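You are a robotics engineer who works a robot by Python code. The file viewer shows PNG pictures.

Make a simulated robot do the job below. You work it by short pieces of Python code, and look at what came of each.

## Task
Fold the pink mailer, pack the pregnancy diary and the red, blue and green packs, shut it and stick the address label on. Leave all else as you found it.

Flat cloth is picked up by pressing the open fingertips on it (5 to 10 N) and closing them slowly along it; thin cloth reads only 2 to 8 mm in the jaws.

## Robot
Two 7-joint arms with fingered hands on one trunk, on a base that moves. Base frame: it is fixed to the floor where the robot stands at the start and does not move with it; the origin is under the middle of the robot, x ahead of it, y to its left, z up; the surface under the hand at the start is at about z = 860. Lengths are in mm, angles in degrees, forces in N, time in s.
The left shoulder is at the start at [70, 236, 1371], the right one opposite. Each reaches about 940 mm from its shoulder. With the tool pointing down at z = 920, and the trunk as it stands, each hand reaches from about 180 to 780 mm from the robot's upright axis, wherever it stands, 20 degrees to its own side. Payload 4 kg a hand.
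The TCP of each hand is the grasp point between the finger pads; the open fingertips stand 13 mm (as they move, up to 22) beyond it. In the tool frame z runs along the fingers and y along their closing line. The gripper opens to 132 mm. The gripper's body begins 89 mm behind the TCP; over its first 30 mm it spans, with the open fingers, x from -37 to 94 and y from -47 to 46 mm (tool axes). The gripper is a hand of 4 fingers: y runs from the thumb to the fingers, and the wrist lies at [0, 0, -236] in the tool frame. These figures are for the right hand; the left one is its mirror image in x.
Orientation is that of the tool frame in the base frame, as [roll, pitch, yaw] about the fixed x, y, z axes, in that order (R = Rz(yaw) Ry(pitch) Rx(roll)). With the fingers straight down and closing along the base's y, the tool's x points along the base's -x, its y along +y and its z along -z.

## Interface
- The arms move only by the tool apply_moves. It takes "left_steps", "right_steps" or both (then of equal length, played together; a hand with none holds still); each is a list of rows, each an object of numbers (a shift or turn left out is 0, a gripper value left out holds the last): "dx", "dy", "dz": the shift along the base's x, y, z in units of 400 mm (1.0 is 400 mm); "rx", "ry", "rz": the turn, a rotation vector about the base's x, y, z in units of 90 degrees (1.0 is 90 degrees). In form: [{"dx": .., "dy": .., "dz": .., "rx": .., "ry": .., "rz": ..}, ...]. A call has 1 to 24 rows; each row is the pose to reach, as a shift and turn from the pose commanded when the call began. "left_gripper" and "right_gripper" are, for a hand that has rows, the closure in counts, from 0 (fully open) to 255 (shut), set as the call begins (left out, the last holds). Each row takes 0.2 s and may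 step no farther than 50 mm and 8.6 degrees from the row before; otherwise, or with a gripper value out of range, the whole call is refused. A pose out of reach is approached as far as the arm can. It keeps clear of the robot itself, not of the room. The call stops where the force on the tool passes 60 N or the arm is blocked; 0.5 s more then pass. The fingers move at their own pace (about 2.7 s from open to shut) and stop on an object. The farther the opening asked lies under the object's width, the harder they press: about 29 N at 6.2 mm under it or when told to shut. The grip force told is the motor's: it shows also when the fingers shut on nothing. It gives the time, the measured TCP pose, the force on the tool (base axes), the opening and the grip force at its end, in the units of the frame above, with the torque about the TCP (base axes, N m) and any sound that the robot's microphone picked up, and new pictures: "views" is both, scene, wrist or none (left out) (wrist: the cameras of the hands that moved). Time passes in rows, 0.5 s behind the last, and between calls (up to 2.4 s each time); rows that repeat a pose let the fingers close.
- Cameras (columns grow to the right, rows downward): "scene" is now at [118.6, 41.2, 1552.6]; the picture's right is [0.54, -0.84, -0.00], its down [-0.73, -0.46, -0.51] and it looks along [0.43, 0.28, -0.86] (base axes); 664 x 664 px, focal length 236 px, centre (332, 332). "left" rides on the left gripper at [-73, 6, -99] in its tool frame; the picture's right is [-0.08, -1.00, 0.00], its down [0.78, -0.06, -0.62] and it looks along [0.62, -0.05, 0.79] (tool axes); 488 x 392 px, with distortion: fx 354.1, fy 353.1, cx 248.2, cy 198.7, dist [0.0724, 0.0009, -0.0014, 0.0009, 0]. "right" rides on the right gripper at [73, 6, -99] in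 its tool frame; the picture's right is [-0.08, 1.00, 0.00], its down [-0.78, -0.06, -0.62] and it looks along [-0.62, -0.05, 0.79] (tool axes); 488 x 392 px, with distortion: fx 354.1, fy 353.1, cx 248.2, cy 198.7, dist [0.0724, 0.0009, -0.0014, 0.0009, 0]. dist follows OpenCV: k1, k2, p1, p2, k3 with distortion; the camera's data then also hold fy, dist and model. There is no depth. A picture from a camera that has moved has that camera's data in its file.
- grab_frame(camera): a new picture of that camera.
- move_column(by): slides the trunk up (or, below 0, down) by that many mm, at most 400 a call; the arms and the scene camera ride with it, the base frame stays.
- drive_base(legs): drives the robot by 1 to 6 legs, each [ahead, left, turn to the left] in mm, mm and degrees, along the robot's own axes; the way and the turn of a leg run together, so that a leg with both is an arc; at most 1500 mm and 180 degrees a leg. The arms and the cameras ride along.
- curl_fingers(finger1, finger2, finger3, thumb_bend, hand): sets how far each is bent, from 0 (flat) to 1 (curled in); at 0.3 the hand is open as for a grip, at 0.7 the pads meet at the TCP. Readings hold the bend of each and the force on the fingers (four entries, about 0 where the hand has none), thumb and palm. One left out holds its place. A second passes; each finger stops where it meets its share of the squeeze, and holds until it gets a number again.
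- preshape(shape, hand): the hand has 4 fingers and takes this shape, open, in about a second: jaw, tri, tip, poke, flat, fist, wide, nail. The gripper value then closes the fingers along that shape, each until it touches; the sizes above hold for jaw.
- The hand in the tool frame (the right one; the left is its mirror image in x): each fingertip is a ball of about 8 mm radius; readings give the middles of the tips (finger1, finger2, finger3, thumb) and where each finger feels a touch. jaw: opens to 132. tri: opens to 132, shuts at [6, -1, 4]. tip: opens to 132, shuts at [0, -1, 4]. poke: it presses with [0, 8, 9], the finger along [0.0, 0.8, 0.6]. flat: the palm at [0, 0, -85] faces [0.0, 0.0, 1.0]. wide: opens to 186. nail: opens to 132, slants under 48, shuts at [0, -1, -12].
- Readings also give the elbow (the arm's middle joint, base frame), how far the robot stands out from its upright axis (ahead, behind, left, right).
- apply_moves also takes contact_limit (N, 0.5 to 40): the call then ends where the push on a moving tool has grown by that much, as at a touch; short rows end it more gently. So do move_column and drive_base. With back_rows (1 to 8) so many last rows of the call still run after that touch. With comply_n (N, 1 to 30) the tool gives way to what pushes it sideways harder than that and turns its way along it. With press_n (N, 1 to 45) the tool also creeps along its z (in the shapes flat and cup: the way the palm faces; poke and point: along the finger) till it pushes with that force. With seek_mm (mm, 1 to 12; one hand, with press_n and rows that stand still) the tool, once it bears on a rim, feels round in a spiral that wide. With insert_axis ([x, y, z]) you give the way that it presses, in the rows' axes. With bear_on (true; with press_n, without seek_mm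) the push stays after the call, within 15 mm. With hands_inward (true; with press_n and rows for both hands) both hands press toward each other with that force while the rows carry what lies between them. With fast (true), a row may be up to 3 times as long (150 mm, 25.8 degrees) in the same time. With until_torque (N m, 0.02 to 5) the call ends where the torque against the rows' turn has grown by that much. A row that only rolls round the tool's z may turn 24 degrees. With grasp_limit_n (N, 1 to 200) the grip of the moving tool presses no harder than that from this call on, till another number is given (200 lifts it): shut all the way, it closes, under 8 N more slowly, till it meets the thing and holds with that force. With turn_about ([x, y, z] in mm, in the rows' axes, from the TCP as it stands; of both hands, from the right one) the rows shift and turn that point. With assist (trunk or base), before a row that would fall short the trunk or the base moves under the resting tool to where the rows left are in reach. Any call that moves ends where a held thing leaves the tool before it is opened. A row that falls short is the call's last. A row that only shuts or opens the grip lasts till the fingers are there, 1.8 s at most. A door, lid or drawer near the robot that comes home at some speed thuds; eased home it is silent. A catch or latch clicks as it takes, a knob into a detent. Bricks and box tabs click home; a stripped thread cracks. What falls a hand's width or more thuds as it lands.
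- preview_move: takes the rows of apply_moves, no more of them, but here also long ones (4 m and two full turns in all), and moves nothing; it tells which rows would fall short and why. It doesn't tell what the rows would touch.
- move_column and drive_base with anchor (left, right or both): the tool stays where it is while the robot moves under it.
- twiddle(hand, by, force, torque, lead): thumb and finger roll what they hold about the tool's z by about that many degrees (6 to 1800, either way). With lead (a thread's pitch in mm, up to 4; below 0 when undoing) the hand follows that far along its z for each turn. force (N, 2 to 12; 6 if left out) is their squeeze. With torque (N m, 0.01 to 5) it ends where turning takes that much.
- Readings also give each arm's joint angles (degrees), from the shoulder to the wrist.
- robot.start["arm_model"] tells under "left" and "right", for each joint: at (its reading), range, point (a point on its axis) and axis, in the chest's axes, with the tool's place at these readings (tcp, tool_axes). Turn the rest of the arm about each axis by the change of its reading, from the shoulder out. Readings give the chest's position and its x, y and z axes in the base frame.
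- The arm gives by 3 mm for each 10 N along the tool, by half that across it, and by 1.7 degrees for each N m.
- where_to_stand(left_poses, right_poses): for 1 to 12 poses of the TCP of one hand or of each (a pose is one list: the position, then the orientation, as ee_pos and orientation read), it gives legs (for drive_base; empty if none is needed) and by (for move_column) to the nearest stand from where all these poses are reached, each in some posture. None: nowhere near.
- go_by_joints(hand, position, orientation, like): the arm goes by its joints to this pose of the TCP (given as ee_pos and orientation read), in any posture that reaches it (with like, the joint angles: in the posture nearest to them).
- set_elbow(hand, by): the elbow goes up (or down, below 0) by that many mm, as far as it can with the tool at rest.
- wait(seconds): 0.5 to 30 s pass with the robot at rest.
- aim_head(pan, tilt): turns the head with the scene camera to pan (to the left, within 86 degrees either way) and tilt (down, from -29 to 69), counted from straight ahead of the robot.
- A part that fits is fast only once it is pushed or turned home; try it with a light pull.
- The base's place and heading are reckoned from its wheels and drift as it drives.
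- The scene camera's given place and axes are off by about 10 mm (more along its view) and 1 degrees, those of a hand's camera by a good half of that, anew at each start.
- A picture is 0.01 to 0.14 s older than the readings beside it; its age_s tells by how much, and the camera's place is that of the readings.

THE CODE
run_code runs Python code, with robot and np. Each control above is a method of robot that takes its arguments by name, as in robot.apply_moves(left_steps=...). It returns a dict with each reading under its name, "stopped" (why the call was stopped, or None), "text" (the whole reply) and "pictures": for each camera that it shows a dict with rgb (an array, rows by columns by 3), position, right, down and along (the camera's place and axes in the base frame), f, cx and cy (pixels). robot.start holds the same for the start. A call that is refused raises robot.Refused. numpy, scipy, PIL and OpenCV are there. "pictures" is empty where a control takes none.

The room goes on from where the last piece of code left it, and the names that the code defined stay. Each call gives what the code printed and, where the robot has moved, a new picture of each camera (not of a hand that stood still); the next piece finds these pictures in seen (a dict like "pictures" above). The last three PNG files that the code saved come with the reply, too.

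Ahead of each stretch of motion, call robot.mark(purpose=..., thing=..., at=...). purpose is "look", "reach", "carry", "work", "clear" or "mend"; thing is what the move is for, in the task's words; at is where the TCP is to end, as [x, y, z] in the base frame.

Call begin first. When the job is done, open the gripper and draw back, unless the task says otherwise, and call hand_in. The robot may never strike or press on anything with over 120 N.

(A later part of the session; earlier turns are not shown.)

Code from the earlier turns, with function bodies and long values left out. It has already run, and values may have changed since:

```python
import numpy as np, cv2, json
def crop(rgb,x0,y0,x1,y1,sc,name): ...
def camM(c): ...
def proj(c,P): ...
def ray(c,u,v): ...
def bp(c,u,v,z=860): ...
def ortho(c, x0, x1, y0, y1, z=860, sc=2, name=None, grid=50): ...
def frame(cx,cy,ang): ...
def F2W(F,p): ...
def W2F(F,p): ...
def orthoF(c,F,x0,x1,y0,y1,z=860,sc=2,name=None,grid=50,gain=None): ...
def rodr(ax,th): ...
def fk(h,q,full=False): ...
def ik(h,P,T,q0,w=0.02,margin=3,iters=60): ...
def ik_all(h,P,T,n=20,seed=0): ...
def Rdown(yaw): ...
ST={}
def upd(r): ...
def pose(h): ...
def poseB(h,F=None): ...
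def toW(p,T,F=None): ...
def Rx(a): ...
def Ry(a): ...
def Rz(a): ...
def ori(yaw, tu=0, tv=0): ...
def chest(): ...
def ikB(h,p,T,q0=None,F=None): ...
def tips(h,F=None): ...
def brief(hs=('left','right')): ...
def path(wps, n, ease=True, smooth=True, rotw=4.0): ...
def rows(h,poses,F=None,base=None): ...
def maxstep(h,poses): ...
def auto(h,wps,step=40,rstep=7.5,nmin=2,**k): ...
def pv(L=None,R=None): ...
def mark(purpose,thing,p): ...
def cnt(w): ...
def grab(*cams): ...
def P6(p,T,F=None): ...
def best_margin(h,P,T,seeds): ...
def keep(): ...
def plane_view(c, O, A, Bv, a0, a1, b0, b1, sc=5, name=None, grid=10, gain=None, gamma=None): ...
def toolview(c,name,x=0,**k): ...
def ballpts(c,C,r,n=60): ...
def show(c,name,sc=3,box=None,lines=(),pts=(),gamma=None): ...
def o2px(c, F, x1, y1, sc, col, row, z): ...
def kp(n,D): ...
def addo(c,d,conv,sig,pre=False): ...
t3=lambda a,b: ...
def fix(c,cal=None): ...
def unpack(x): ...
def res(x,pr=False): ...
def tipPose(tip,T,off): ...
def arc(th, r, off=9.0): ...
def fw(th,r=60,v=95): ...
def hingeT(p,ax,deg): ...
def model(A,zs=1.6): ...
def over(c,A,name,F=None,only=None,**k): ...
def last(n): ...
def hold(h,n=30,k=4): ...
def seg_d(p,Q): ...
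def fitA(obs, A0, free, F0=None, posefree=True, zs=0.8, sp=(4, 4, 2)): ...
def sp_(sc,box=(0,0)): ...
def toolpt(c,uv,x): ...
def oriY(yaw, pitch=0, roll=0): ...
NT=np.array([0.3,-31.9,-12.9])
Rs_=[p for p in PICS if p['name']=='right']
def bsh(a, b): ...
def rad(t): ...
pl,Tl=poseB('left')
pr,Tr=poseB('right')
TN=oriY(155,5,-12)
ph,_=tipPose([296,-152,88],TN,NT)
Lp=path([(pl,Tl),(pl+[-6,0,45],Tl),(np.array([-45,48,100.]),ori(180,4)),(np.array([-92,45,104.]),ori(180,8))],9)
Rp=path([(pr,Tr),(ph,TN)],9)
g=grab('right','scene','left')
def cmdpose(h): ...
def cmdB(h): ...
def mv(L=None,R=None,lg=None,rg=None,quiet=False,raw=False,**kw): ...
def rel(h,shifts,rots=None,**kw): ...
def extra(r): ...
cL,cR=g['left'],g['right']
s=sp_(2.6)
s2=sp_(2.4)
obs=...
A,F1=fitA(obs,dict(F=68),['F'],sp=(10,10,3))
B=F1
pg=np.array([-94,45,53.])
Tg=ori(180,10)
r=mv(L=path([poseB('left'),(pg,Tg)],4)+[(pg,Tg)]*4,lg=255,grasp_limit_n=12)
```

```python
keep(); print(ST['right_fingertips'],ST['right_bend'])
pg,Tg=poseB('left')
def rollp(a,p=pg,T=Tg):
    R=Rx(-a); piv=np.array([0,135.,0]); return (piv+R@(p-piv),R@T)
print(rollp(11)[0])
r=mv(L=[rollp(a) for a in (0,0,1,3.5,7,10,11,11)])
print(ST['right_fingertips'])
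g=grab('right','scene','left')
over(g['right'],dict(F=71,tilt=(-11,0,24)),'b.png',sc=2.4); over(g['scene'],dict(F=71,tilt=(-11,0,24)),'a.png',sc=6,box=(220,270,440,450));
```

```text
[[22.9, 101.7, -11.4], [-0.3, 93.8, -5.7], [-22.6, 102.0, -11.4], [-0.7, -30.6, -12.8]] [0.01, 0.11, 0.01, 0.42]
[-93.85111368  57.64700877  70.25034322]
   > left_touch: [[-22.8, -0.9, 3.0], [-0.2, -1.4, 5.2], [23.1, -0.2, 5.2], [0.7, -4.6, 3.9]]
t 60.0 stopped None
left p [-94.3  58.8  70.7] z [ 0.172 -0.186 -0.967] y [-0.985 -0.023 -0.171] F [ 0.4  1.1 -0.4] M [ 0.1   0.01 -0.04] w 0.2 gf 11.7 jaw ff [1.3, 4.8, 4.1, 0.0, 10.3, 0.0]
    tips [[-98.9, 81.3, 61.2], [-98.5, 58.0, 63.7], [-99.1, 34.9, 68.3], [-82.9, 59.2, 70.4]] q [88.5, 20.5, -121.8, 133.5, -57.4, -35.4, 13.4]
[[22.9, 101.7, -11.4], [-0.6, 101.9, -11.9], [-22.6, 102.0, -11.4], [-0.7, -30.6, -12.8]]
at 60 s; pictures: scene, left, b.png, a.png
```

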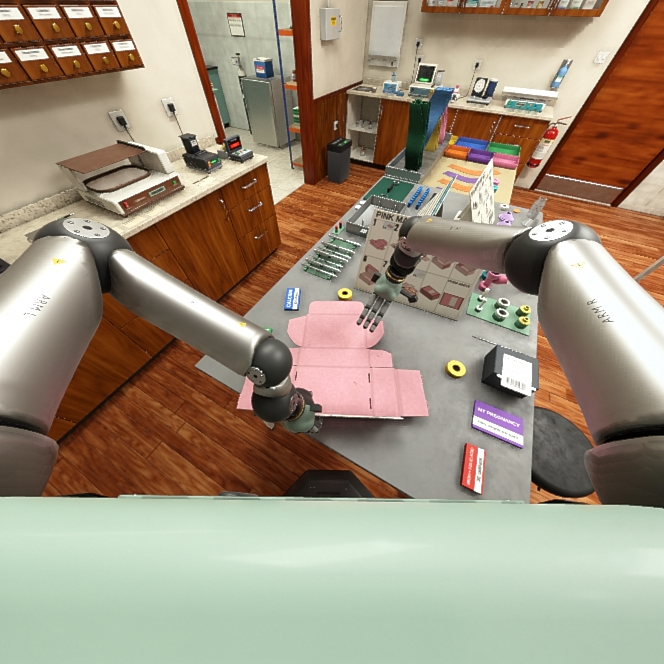

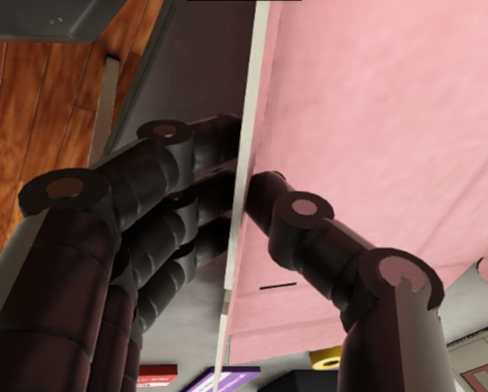

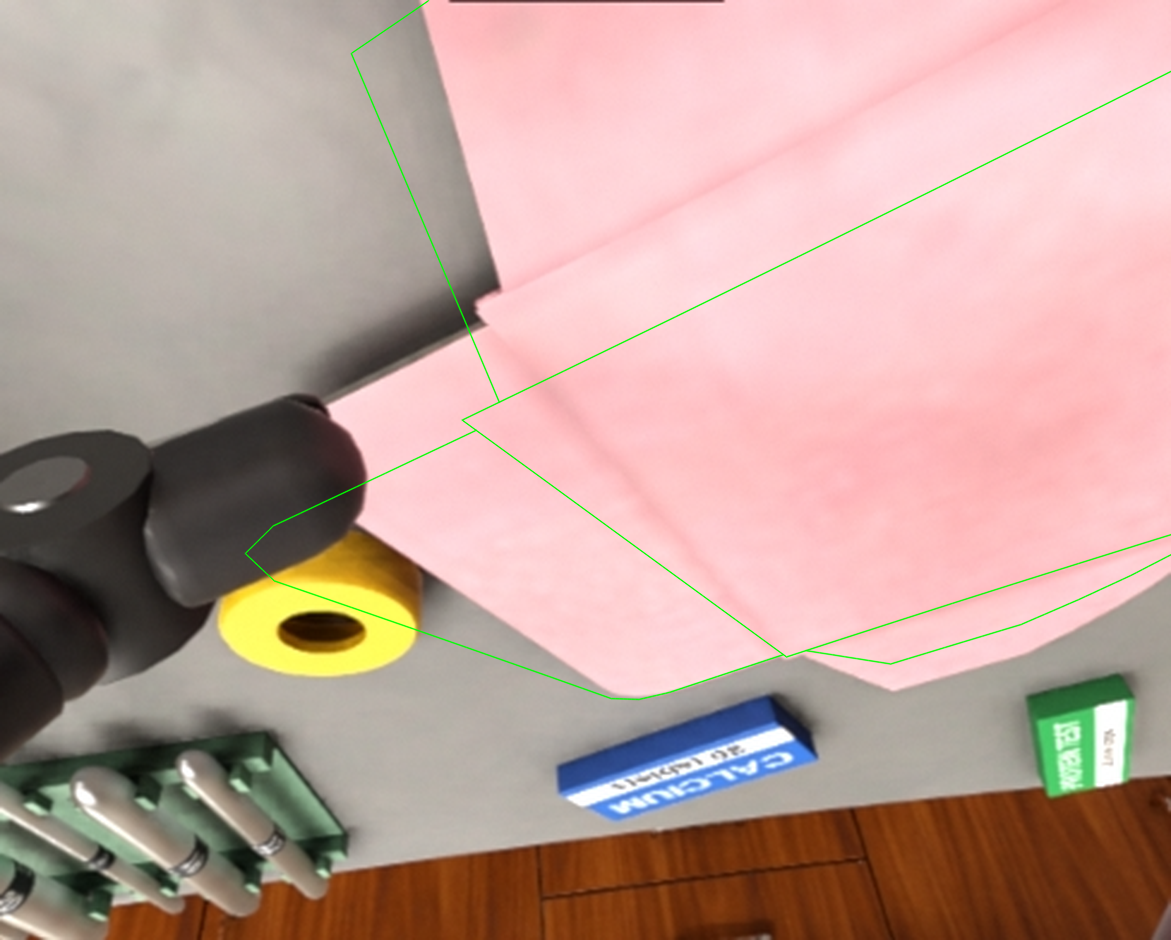

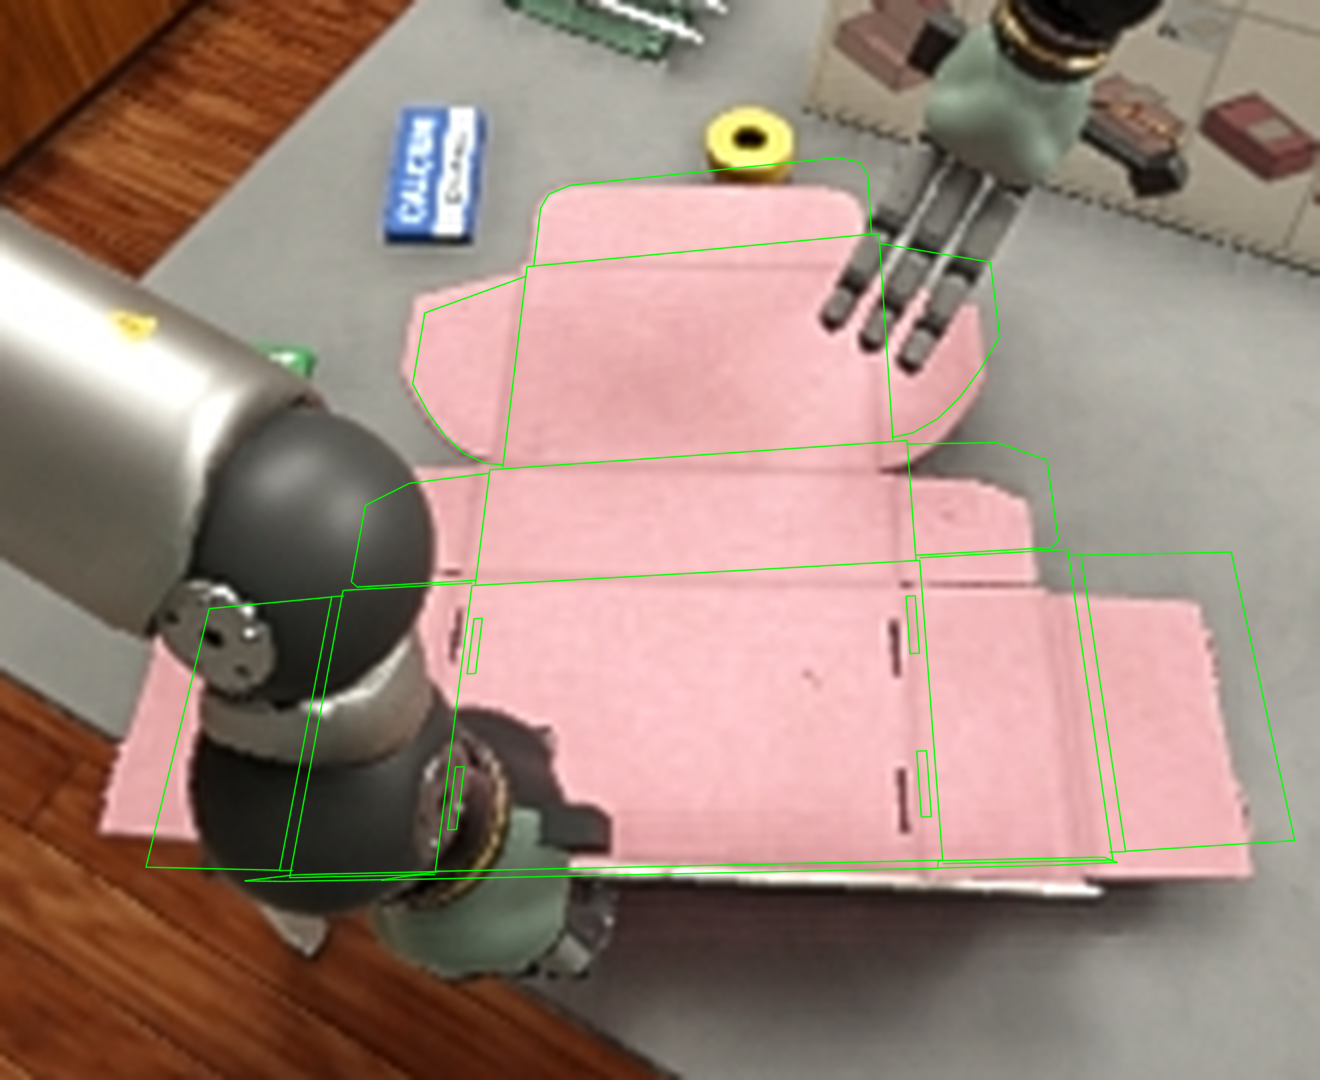

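```python
keep()
p1,T1=poseB('left')
def tipp(a,p=p1,T=T1):
    R=rodr([0.863,-0.505,0],-np.radians(a)); piv=np.array([72,273.,0]); return (piv+R@(p-piv),Rx(-a)@T)
print(tipp(8.5)[0])
r=mv(L=[tipp(a) for a in (0,1,3.5,6.5,8.2,8.5)],lg=255,grasp_limit_n=25)
g=grab('right','scene','left')
show(fix(g['scene']),'a.png',sc=6,box=(220,270,440,450));
```

```text
[-87.51711473  70.39579185 109.65945536]
   > left_touch: [[-23.1, -0.5, 3.4], [0.6, -0.9, 4.8], [22.6, 0.7, 5.2], [0.3, -4.4, 3.0]]
t 61.7 stopped None
left p [-89.   69.4 109.8] z [ 0.172 -0.331 -0.928] y [-0.985 -0.057 -0.162] F [0.1 0.3 0. ] M [ 0.15 -0.04 -0.05] w 0.2 gf 24.8 jaw ff [5.1, 9.9, 8.2, 0.0, 22.7, 0.0]
    tips [[-93.7, 90.1, 97.0], [-92.2, 67.4, 104.9], [-92.3, 45.7, 112.4], [-79.1, 69.2, 109.0]] q [91.4, 35.4, -121.1, 139.6, -47.4, -33.3, 0.0]
at 62 s; pictures: scene, left, a.png
```

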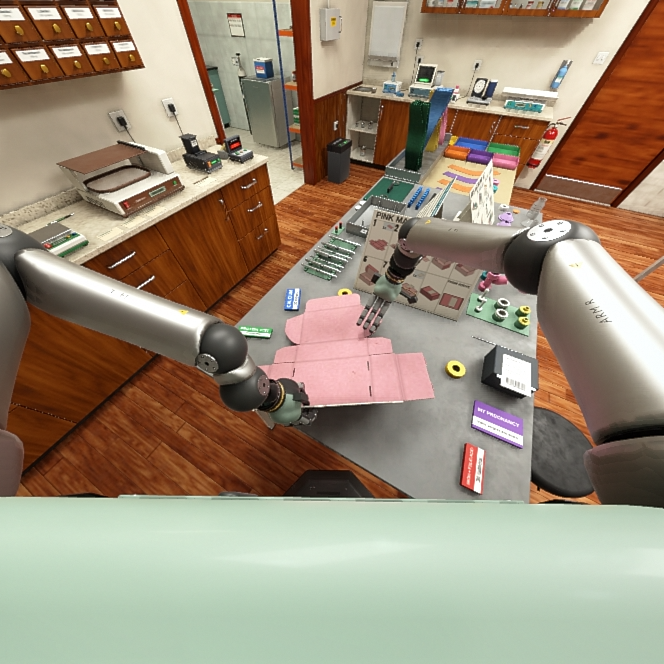

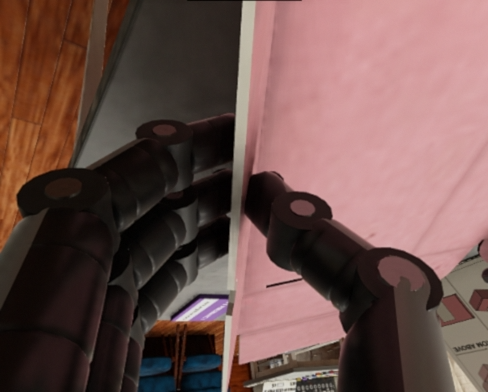

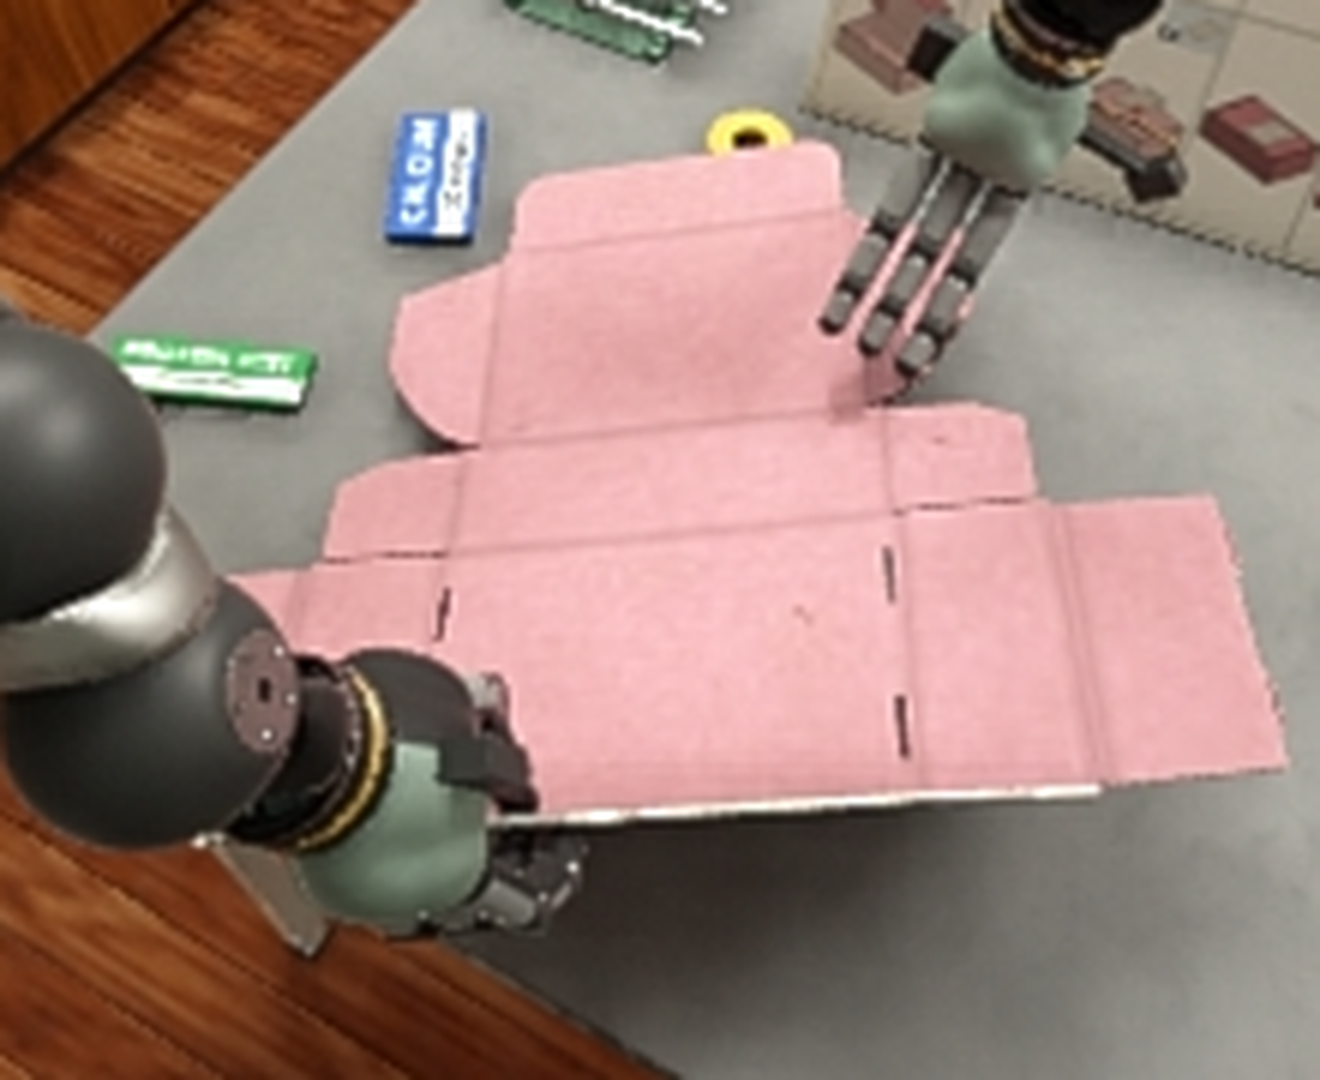

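```python
cS,cR=g['scene'],g['right']
show(fix(cR),'c.png',sc=2.4)
_model=model
def model(A,zs=1.6):
    A=dict(A)
    if 'tx' in A: A['tilt']=(A['tx'],A['ty'],A['tz'])
    return _model(A,zs)
s6=sp_(6,(220,270))
obs=[(cS,'iR',2,s6(1213,495)),(cS,'iR',1,s6(1287,764)),(cS,'eBR',3,s6(1025,416)),(cS,'eBL',3,s6(337,485)),(cS,'dL',6,s6(399,300)),(cS,'lid',1,s6(508,252)),(cS,'lid',2,s6(843,210)),(cS,'base',2,s6(447,556)),(cS,'base',3,s6(903,513)),(cS,'tuck',(3,4),s6(680,160)),(cS,'slotFR',(0,1),s6(898,725))]
A,Ft=fitA(obs,dict(F=71,tx=-10,ty=5,tz=55,B=0,lid=0),['tx','ty','tz','B','lid','R'],sp=(20,20,5))
over(cR,A,'b.png',F=Ft,sc=2.4);
```

```text
pose [10.7 13.2  1. ] {'tx': np.float64(-11.6), 'ty': np.float64(6.5), 'tz': np.float64(55.6), 'B': np.float64(2.0), 'lid': np.float64(0.7), 'R': np.float64(0.0)} res [-0.4 -0.   0.5  0.1 -0.4 -0.3  0.7 -0.4  0.5  0.1 -1.9  0.5  3.   0.
 -0.5 -0.1 -1.7  0.6  0.4  0.7]
at 62 s; pictures: c.png, b.png
```

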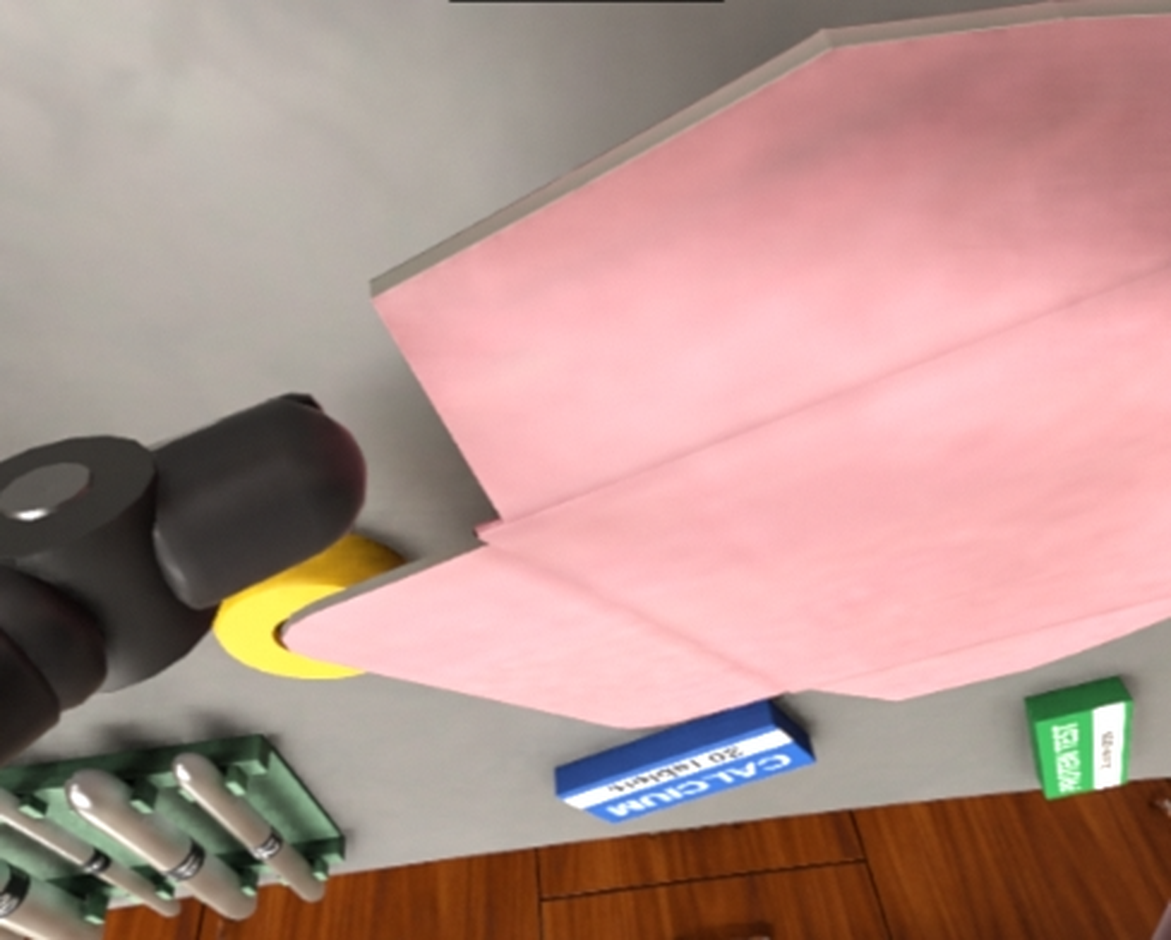

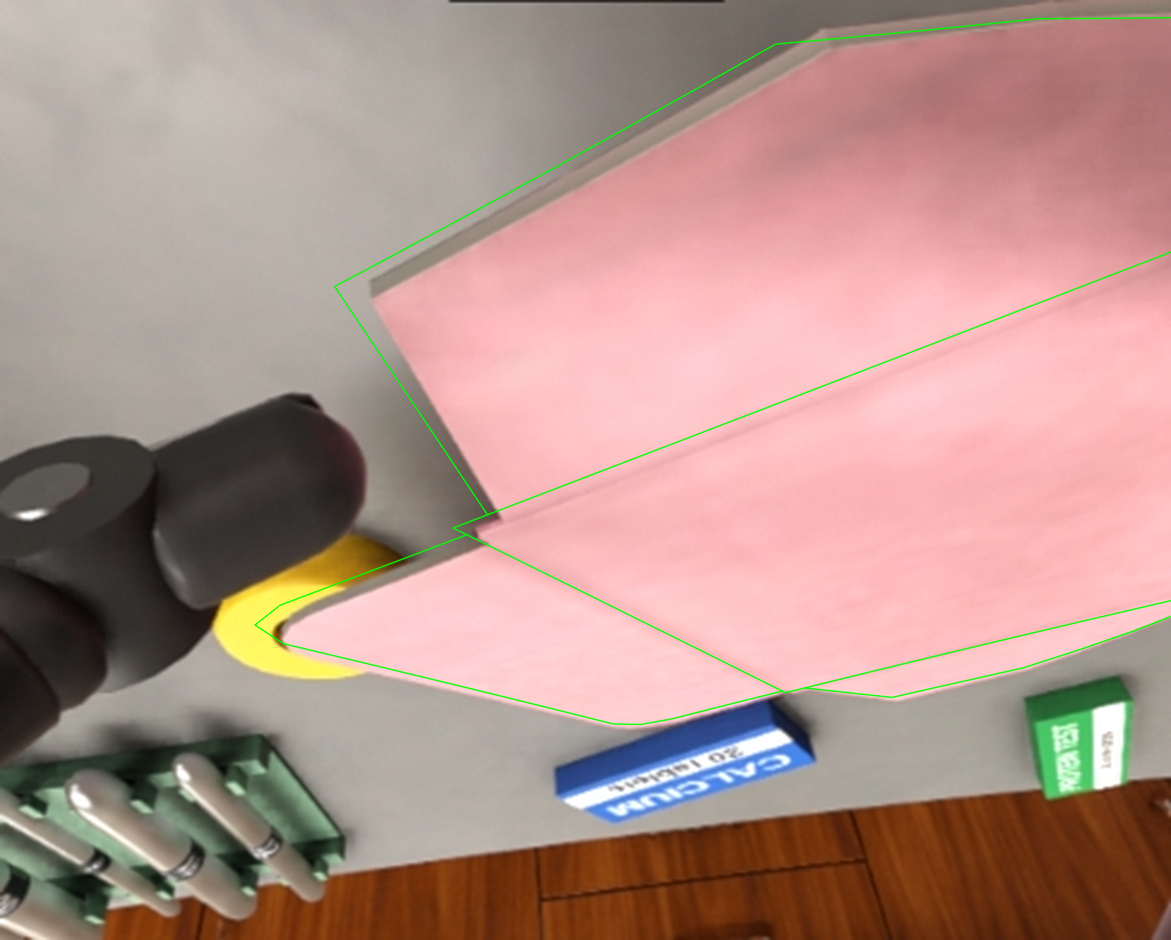

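```python
obs2=obs+[(cR,'dR',6,s2(373,297),1.6),(cR,'dR',5,s2(832,48),1.6),(cR,'dR',7,s2(500,521),1.6),(cR,'dL',6,s2(897,700),1.6)]
A,Ft=fitA(obs2,A,['tx','ty','tz','B','lid','R','dR'],sp=(20,20,5))
m=model(A)
for n in ('dR','tuck','base'): print(n,W2F(B,F2W(Ft,m[n])).round(1).tolist())
print('thumb DIP',toolpt(cR,s2(43,490),10.5), 'before',toolpt(Rs_[-3],(18,187),10.5)); brief(['right'])
```

```text
pose [ 8.  15.6  0.5] {'tx': np.float64(-11.9), 'ty': np.float64(7.7), 'tz': np.float64(61.4), 'B': np.float64(2.2), 'lid': np.float64(1.7), 'R': np.float64(0.5), 'dR': np.float64(0.6)} res [ 0.2 -0.   1.1  0.2 -0.3  0.3 -0.2 -0.2  0.3  0.3 -1.9  0.7  3.3  0.2
 -1.8 -0.  -2.2  1.   0.2 -0.6 -3.7 -0.  -0.   0.1  1.1  0.2  0.  -0.2]
dR [[162.6, -93.0, 68.3], [164.8, -103.7, 70.6], [173.1, -117.3, 73.0], [186.4, -129.9, 75.0], [204.6, -142.5, 76.6], [226.8, -154.7, 77.8], [281.3, -154.3, 74.1], [302.2, -91.9, 58.8]]
tuck [[305.5, 120.9, 13.3], [354.4, 121.3, 10.0], [366.5, 117.0, 10.1], [372.7, 103.3, 12.6], [376.6, -68.8, 48.9], [370.9, -82.6, 52.2], [359.0, -87.1, 54.0], [310.1, -87.4, 57.3]]
base [[-65.0, -101.5, 98.0], [-70.2, 134.3, 48.3], [81.4, 133.3, 27.9], [86.6, -102.4, 77.6], [-65.0, -101.5, 98.0]]
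thumb DIP [ 10.5 -46.6 -26.6] before [ 10.5 -53.8 -17.2]
t 61.7 stopped None
right p [ 269.9 -130.7   77.7] z [ 0.003  0.23  -0.973] y [-0.907  0.411  0.094] F [-0.4  0.   0.8] M [-0.04  0.   -0.03] w 119.8 gf 0.1 fingers ff [0.0, 0.0, 0.0, 0.0, 0.0, 0.1]
    tips [[168.0, -111.8, 93.5], [176.8, -91.0, 98.4], [186.9, -71.5, 103.1], [297.9, -145.6, 87.4]] q [89.2, 15.5, -122.9, 51.1, -52.2, 28.8, -18.8]
at 62 s; pictures: none, as the robot has not moved
```

```python
def digit(shape,w,thumb):
    # returns (y,z) of base,PIP,DIP,tip ; y>0 outward
    if shape=='jaw' or (shape=='nail' and w>60):
        ws=[0,60,132]
        if thumb: K=np.array([[(28,-89),(42,-41),(25,-13),(10,4)],[(28,-89),(53,-45),(47,-16),(38.3,4)],[(28,-89),(56,-46),(70,-16),(76,4)]],float)
        else: K=np.array([[(30,-90),(42,-37),(23,-11),(8,5)],[(30,-90),(54,-45),(49.7,-14.7),(38,4.7)],[(30,-90),(61,-46),(72,-17),(74,5)]],float)
    elif shape=='nail':
        ws=[0,44,60]
        if thumb: K=np.array([[(28,-89),(48,-42),(30,-17),(10,-12)],[(28,-89),(61,-49),(52,-19),(32.5,-12)],[(28,-89),(61,-49),(55,-19),(39,-6)]],float)
        else: K=np.array([[(30,-90),(48,-42),(29,-17),(8,-11)],[(30,-90),(62,-48),(50.2,-19.6),(30,-10.7)],[(30,-90),(62,-48),(54,-19),(38,-6)]],float)
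    elif shape=='wide':
        ws=[132,186]
        K=np.array([[(29,-89),(58,-46),(71,-16),(75,4)],[(29,-89),(69,-55),(92,-32),(102,-12)]],float)
    return np.array([[np.interp(w,ws,K[:,i,j]) for j in range(2)] for i in range(4)])
FLATF=digit('wide',186,False); HOOKT=np.array([(28,-89),(56,-56),(46.6,-26.6),(30.5,-12.5)])
def hand(h,shape='jaw',w=132,fing=None,thumb=None):
    S=[]; N=[]; sg=1 if h=='right' else -1
    def chain(x,K,s,rr,n):
        for i in range(3):
            for t in np.linspace(0,1,5)[1:]:
                q=K[i]*(1-t)+K[i+1]*t; S.append([x,s*q[0],q[1],rr[i]*(1-t)+rr[i+1]*t]); N.append(n+('tip' if i==2 and t==1 else 'pmd'[i]))
    for k,x in enumerate((23,0,-23)):
        K=fing if fing is not None else (FLATF if shape=='nail' and k!=1 else digit(shape,w,False))
        chain(sg*x,K,1,[11,10,9,8],'f%d'%(k+1))
    chain(0,thumb if thumb is not None else digit(shape,w,True),-1,[13,12,10.5,10],'th')
    for x in(-22,0,22):
        for y in(-31,-10,10,31):
            for z in(-102,-122): S.append([x,y,z,16]); N.append('body')
    for x,z,r_ in((82,-104,14),(65,-120,10),(48,-138,10)): S.append([sg*x,5,z,r_]); N.append('cam')
    S.append([-sg*52,0,-130,16]); N.append('lamp')
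    for z,r_ in((-150,42),(-180,42),(-210,48),(-240,52)): S.append([0,0,z,r_]); N.append('wrist')
    return np.array(S),np.array(N)
def polydist(P,poly):
    poly=np.asarray(poly,float)
    if np.linalg.norm(poly[0]-poly[-1])<1e-6: poly=poly[:-1]
    c0=poly.mean(0); n=np.linalg.svd(poly-c0)[2][2]; d=(P-c0)@n; Q=P-d[:,None]*n
    a=poly; b=np.roll(poly,-1,0); e=b-a
    cr_=np.einsum('ijk,k->ij',np.cross(e[None],Q[:,None]-a[None]),n)
    ins=(cr_>=0).all(1)|(cr_<=0).all(1)
    t=np.clip(np.einsum('ijk,jk->ij',P[:,None]-a[None],e)/(e*e).sum(1),0,1)
    de=np.linalg.norm(P[:,None]-a[None]-t[...,None]*e[None],axis=2).min(1)
    return np.where(ins,np.abs(d),de)
def clear(H,ps,A,F=None,lim=6,skip=(),table=True,As=None):
    S,N=H
    for i,(p,T) in enumerate(ps):
        m=model(As[i] if As else A,0.8); P=p+S[:,:3]@T.T; out=[]
        for n,v in m.items():
            if n.startswith(('M_','slot')) or n in skip: continue
            if F is not None: v=W2F(B,F2W(F,v))
            d=polydist(P,v)-S[:,3]-0.9; k=d.argmin()
            if d[k]<lim: out.append('%s:%s %.0f'%(n,N[k],d[k]))
        d=P[:,2]-S[:,3]; k=d.argmin()
        if table and d[k]<lim: out.append('table:%s %.0f'%(N[k],d[k]))
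        print(i,p.round().tolist(),out)
HK=hand('right',fing=FLATF,thumb=HOOKT); NT=np.array([0,-30.5,-12.5])
T1=oriY(140,13,-14)
wps=[tipPose([303,-150,66],T1,NT),tipPose([299,-147,55],T1,NT),tipPose([280,-135,52],T1,NT)]
Rp=auto('right',wps,step=12); clear(HK,Rp,A,Ft,lim=10); pv(R=Rp)
```

```text
0 [271.0, -131.0, 78.0] []
1 [274.0, -131.0, 77.0] []
2 [277.0, -130.0, 75.0] []
3 [279.0, -129.0, 72.0] []
4 [280.0, -129.0, 68.0] ['dR:thtip 10']
5 [280.0, -127.0, 63.0] ['dR:thtip 9']
6 [278.0, -125.0, 52.0] ['lid:f1tip 8', 'dR:thtip 10']
7 [269.0, -119.0, 48.0] ['lid:f1tip 5', 'dR:thtip 7']
8 [261.0, -114.0, 47.0] ['B:f1tip 7', 'lid:f1tip 5', 'dR:thd 3']
9 [257.0, -112.0, 47.0] ['B:f1tip 6', 'lid:f1tip 5', 'dR:thm 1']
every row is in reach
right fingertips at the last pose, as now bent (base frame): [[451.0, 380.0, 936.0], [453.0, 402.0, 941.0], [453.0, 425.0, 948.0], [583.0, 401.0, 914.0]]
at 62 s; pictures: scene
```

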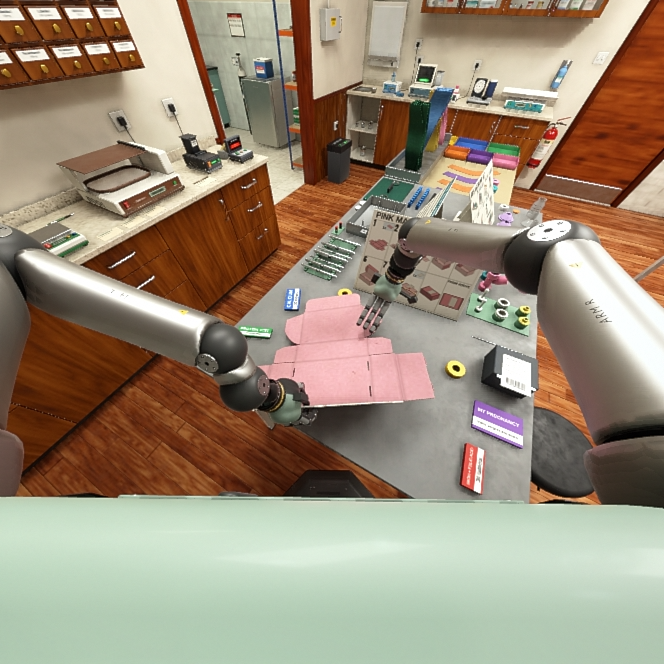

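```python
mark('reach','pink mailer back wall and lid',wps[-1][0])
r=mv(R=Rp)
g=grab('right'); over(g['right'],A,'a.png',F=Ft,sc=2.4);
```

```text
> left_touch: [[-23.2, -0.8, 2.9], [-0.5, -0.7, 5.0], [22.5, -1.1, 5.1], [-0.1, -4.2, 3.7]]
t 64.1 stopped None
right p [ 258.5 -113.2   48.6] z [-0.01   0.316 -0.949] y [-0.743  0.633  0.219] F [ 0.5  0.9 -0.2] M [-0.01  0.02 -0.03] w 119.9 gf 0.1 fingers ff [0.0, 0.0, 0.0, 0.0, 0.0, 0.0]
    tips [[167.8, -68.7, 76.5], [182.5, -51.7, 81.9], [198.0, -36.3, 86.9], [281.9, -136.1, 54.2]] q [82.9, 17.0, -114.9, 48.9, -52.7, 26.5, -6.9]
at 64 s; pictures: scene, right, a.png
```

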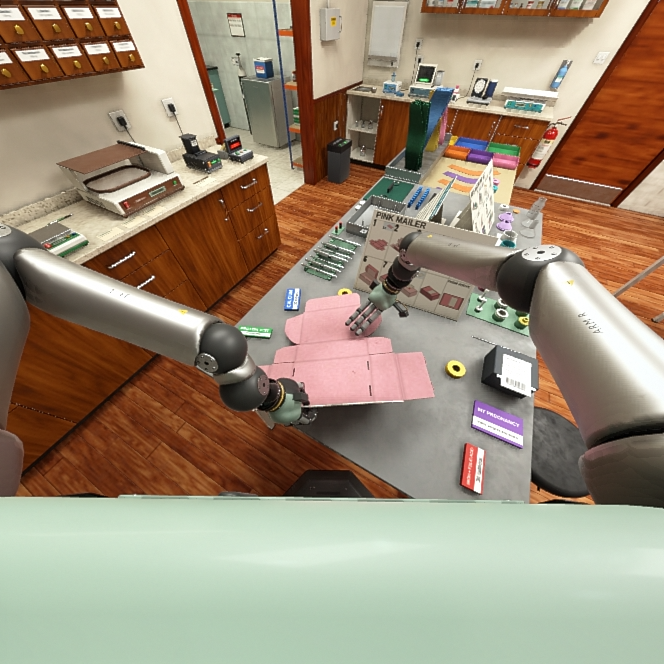

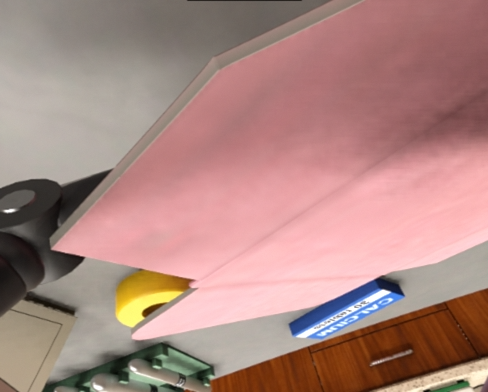

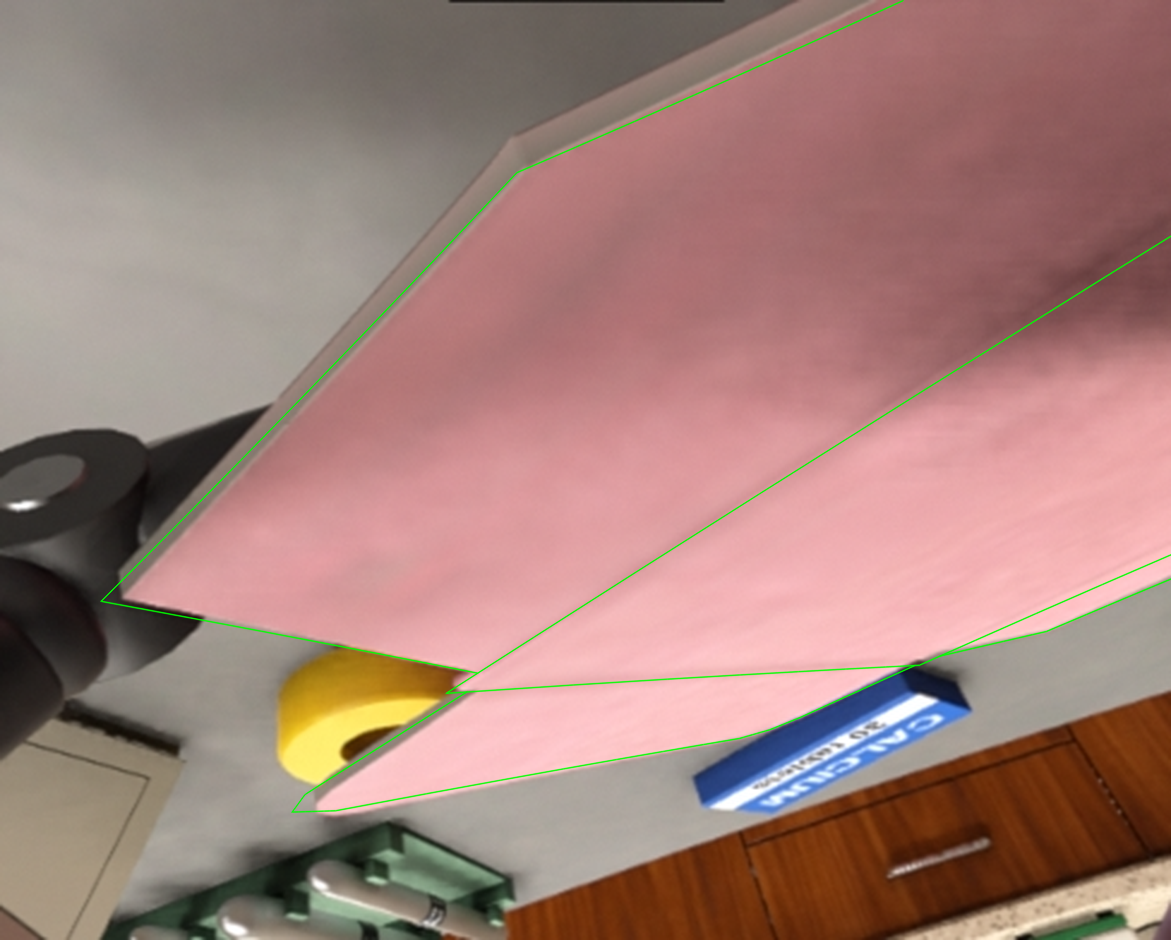

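```python
mark('work','pink mailer',[-99,46,54])
pl,Tl=poseB('left'); pr,Tr=poseB('right')
Lp=path([(pl,Tl),(np.array([-99,45.7,53.5]),Rx(-7.6)@Tg)],8)
Rp=path([(pr,Tr),tipPose([263,-152,18],T1,NT)],8)
r=mv(L=Lp,R=Rp)
pl,Tl=poseB('left')
mark('reach','pink mailer',[-12,55,16])
Lp=[(pl,Tl)]*2+path([(pl,Tl),(pl+[-6,0,48],ori(180,8)),(np.array([-45,52,100.]),ori(180,4)),(np.array([-14,55,70.]),ori(180)),(np.array([-12,55,34.]),ori(180))],12)
r=mv(L=Lp,lg=cnt(60),grasp_limit_n=200)
g=grab('left','right','scene')
over(g['scene'],dict(F=71),'a.png',sc=6,box=(220,270,440,450));
```

```text
> left_touch: [[-22.8, -0.8, 2.6], [0.0, -0.9, 3.6], [22.0, -0.1, 4.9], [0.3, -3.8, 3.1]]
   > right_touch: [-, -, -, [2.6, -41.5, -30.0]]
t 66.2 stopped None
left p [-98.2  43.7  53.9] z [ 0.164 -0.121 -0.979] y [-0.986 -0.014 -0.164] F [-0.8  0.3  2.3] M [ 0.17 -0.03 -0.04] w 0.1 gf 25.0 jaw ff [4.8, 9.9, 9.4, 0.0, 23.9, 0.0]
    tips [[-102.9, 66.8, 46.0], [-101.8, 43.4, 48.3], [-101.7, 20.1, 51.3], [-88.7, 44.3, 53.6]] q [86.6, 13.2, -122.1, 128.8, -61.4, -34.2, 18.5]
right p [ 239.3 -129.1   11. ] z [-0.015  0.328 -0.945] y [-0.746  0.625  0.229] F [ 1.2 -0.6  0.3] M [0.06 0.02 0.02] w 120.9 gf 0.9 fingers ff [0.0, 0.1, 0.0, 0.0, 1.2, 0.0]
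    tips [[148.4, -85.4, 39.6], [163.0, -68.4, 45.2], [178.4, -53.0, 50.4], [263.3, -153.3, 15.9]] q [79.3, 19.9, -114.3, 51.3, -49.7, 24.0, -7.9]
   > right_touch: [-, -, -, [-1.7, -31.7, -23.4]]
t 71.0 stopped None
left p [-10.3  56.2  34.7] z [ 0.002 -0.003 -1.   ] y [-1.    -0.001 -0.002] F [ 0.2  0.1 -0.8] M [-0.01 -0.01  0.02] w 60.1 gf 0.1 jaw ff [0.0, 0.1, 0.0, 0.0, 0.1, 0.1]
    tips [[-47.8, 78.7, 29.8], [-47.3, 56.6, 29.5], [-48.6, 33.7, 29.8], [30.2, 56.4, 30.8]] q [88.7, 13.3, -120.2, 107.5, -60.8, -10.4, 0.8]
at 71 s; pictures: scene, right, left, a.png
```

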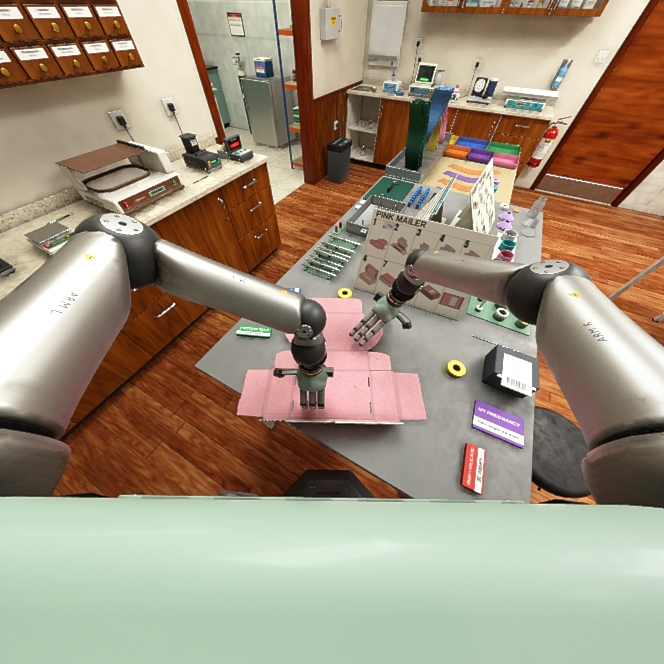

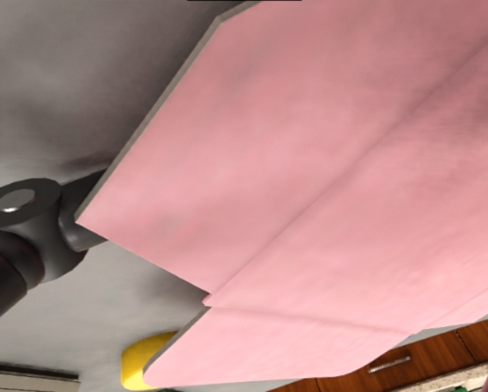

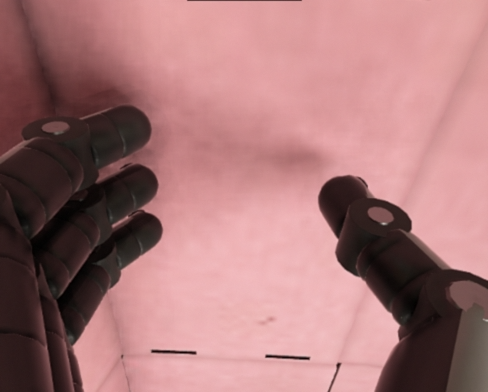

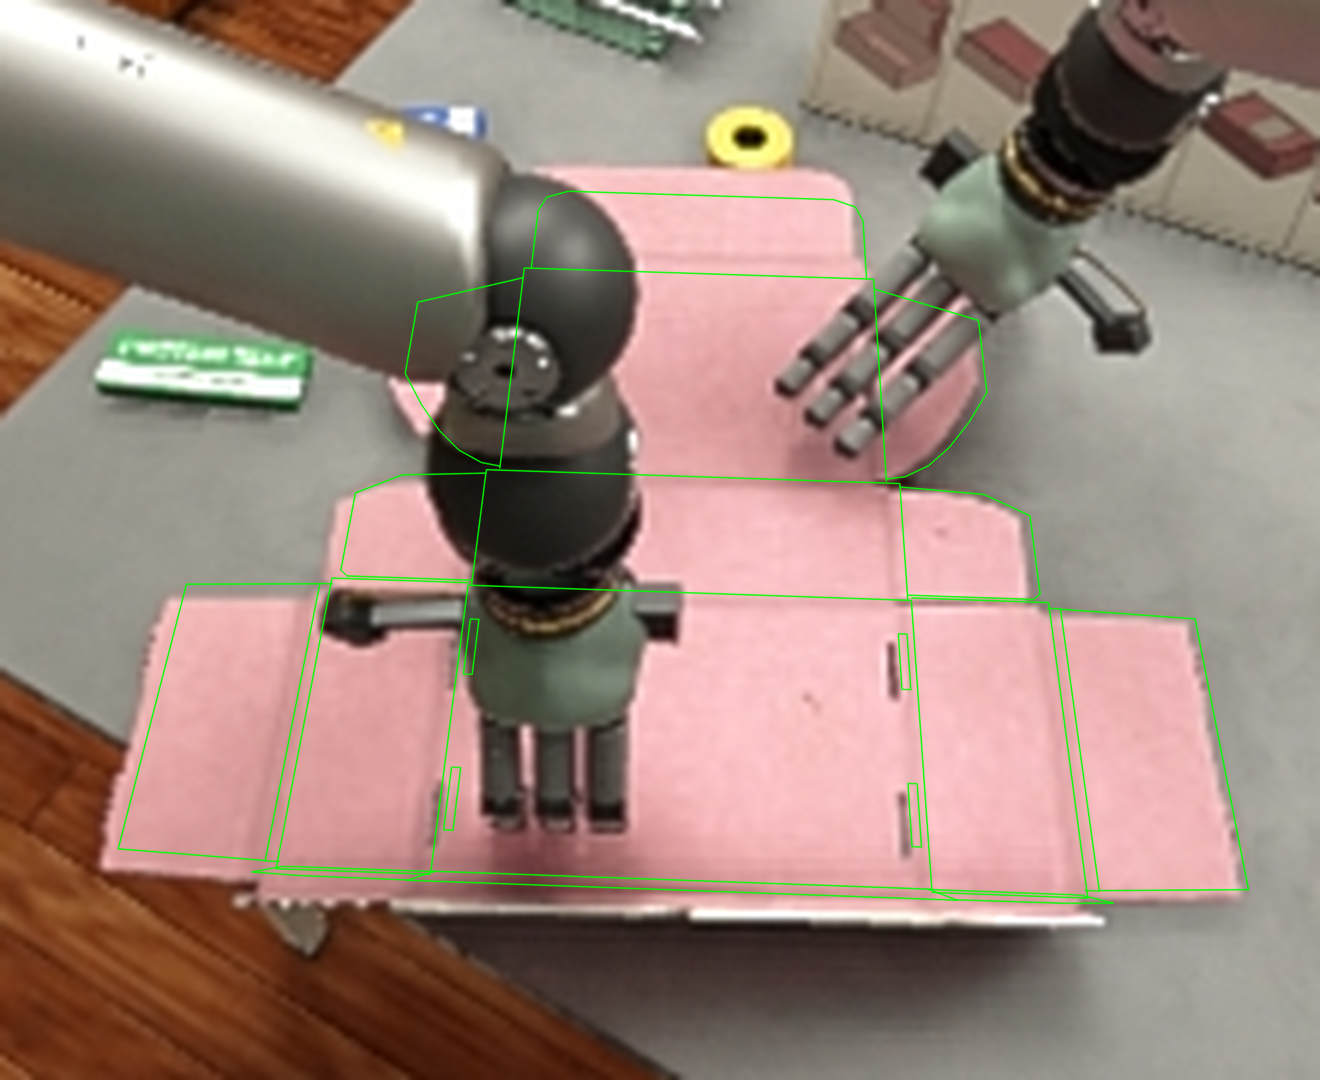

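```python
mark('work','pink mailer',[-12,56,16])
r=rel('left',[(-3,2,-5),(-5,4,-9)]+[(-5,4,-10)]*4,press_n=30,bear_on=True); brief(['right'])
g=grab('left','right','scene')
show(fix(g['left']),'a.png',sc=2.5); show(fix(g['right']),'b.png',sc=2.5);
```

```text
> left_mean force: [-1.76, 1.53, 29.54]
   > left_touch: [[-24.0, 38.9, 14.0], [-0.5, 37.9, 13.3], [21.3, 39.3, 14.5], [-0.7, -44.8, 13.4]]
   > right_mean force: [0.45, 0.19, -0.78]
   > right_touch: [-, -, -, [-0.9, -32.3, -23.6]]
t 72.6 stopped None
left p [-16.1  59.1  15.8] z [-0.007 -0.003 -1.   ] y [-1.     0.001  0.007] F [-0.2  2.  29.9] M [ 0.06  0.41 -0.03] w 60.2 gf 0.0 jaw ff [6.7, 7.4, 6.7, 0.0, 9.2, 0.0]
    tips [[-53.6, 81.7, 11.2], [-53.1, 59.6, 11.0], [-54.4, 36.7, 11.2], [24.3, 58.4, 12.5]] q [86.3, 13.3, -121.3, 105.5, -59.4, -11.5, -1.2]
t 72.6 stopped None
right p [ 240.5 -129.1   12. ] z [-0.009  0.334 -0.943] y [-0.747  0.624  0.228] F [-0.4 -1.2 -0.5] M [0.01 0.04 0.02] w 120.7 gf 0.2 fingers ff [0.0, 0.1, 0.1, 0.1, 0.6, 0.1]
    tips [[149.3, -85.6, 40.4], [163.9, -68.7, 46.1], [179.3, -53.3, 51.5], [264.4, -153.4, 16.9]] q [79.4, 20.3, -114.0, 51.6, -49.5, 24.1, -8.0]
at 73 s; pictures: scene, left, a.png, b.png
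```

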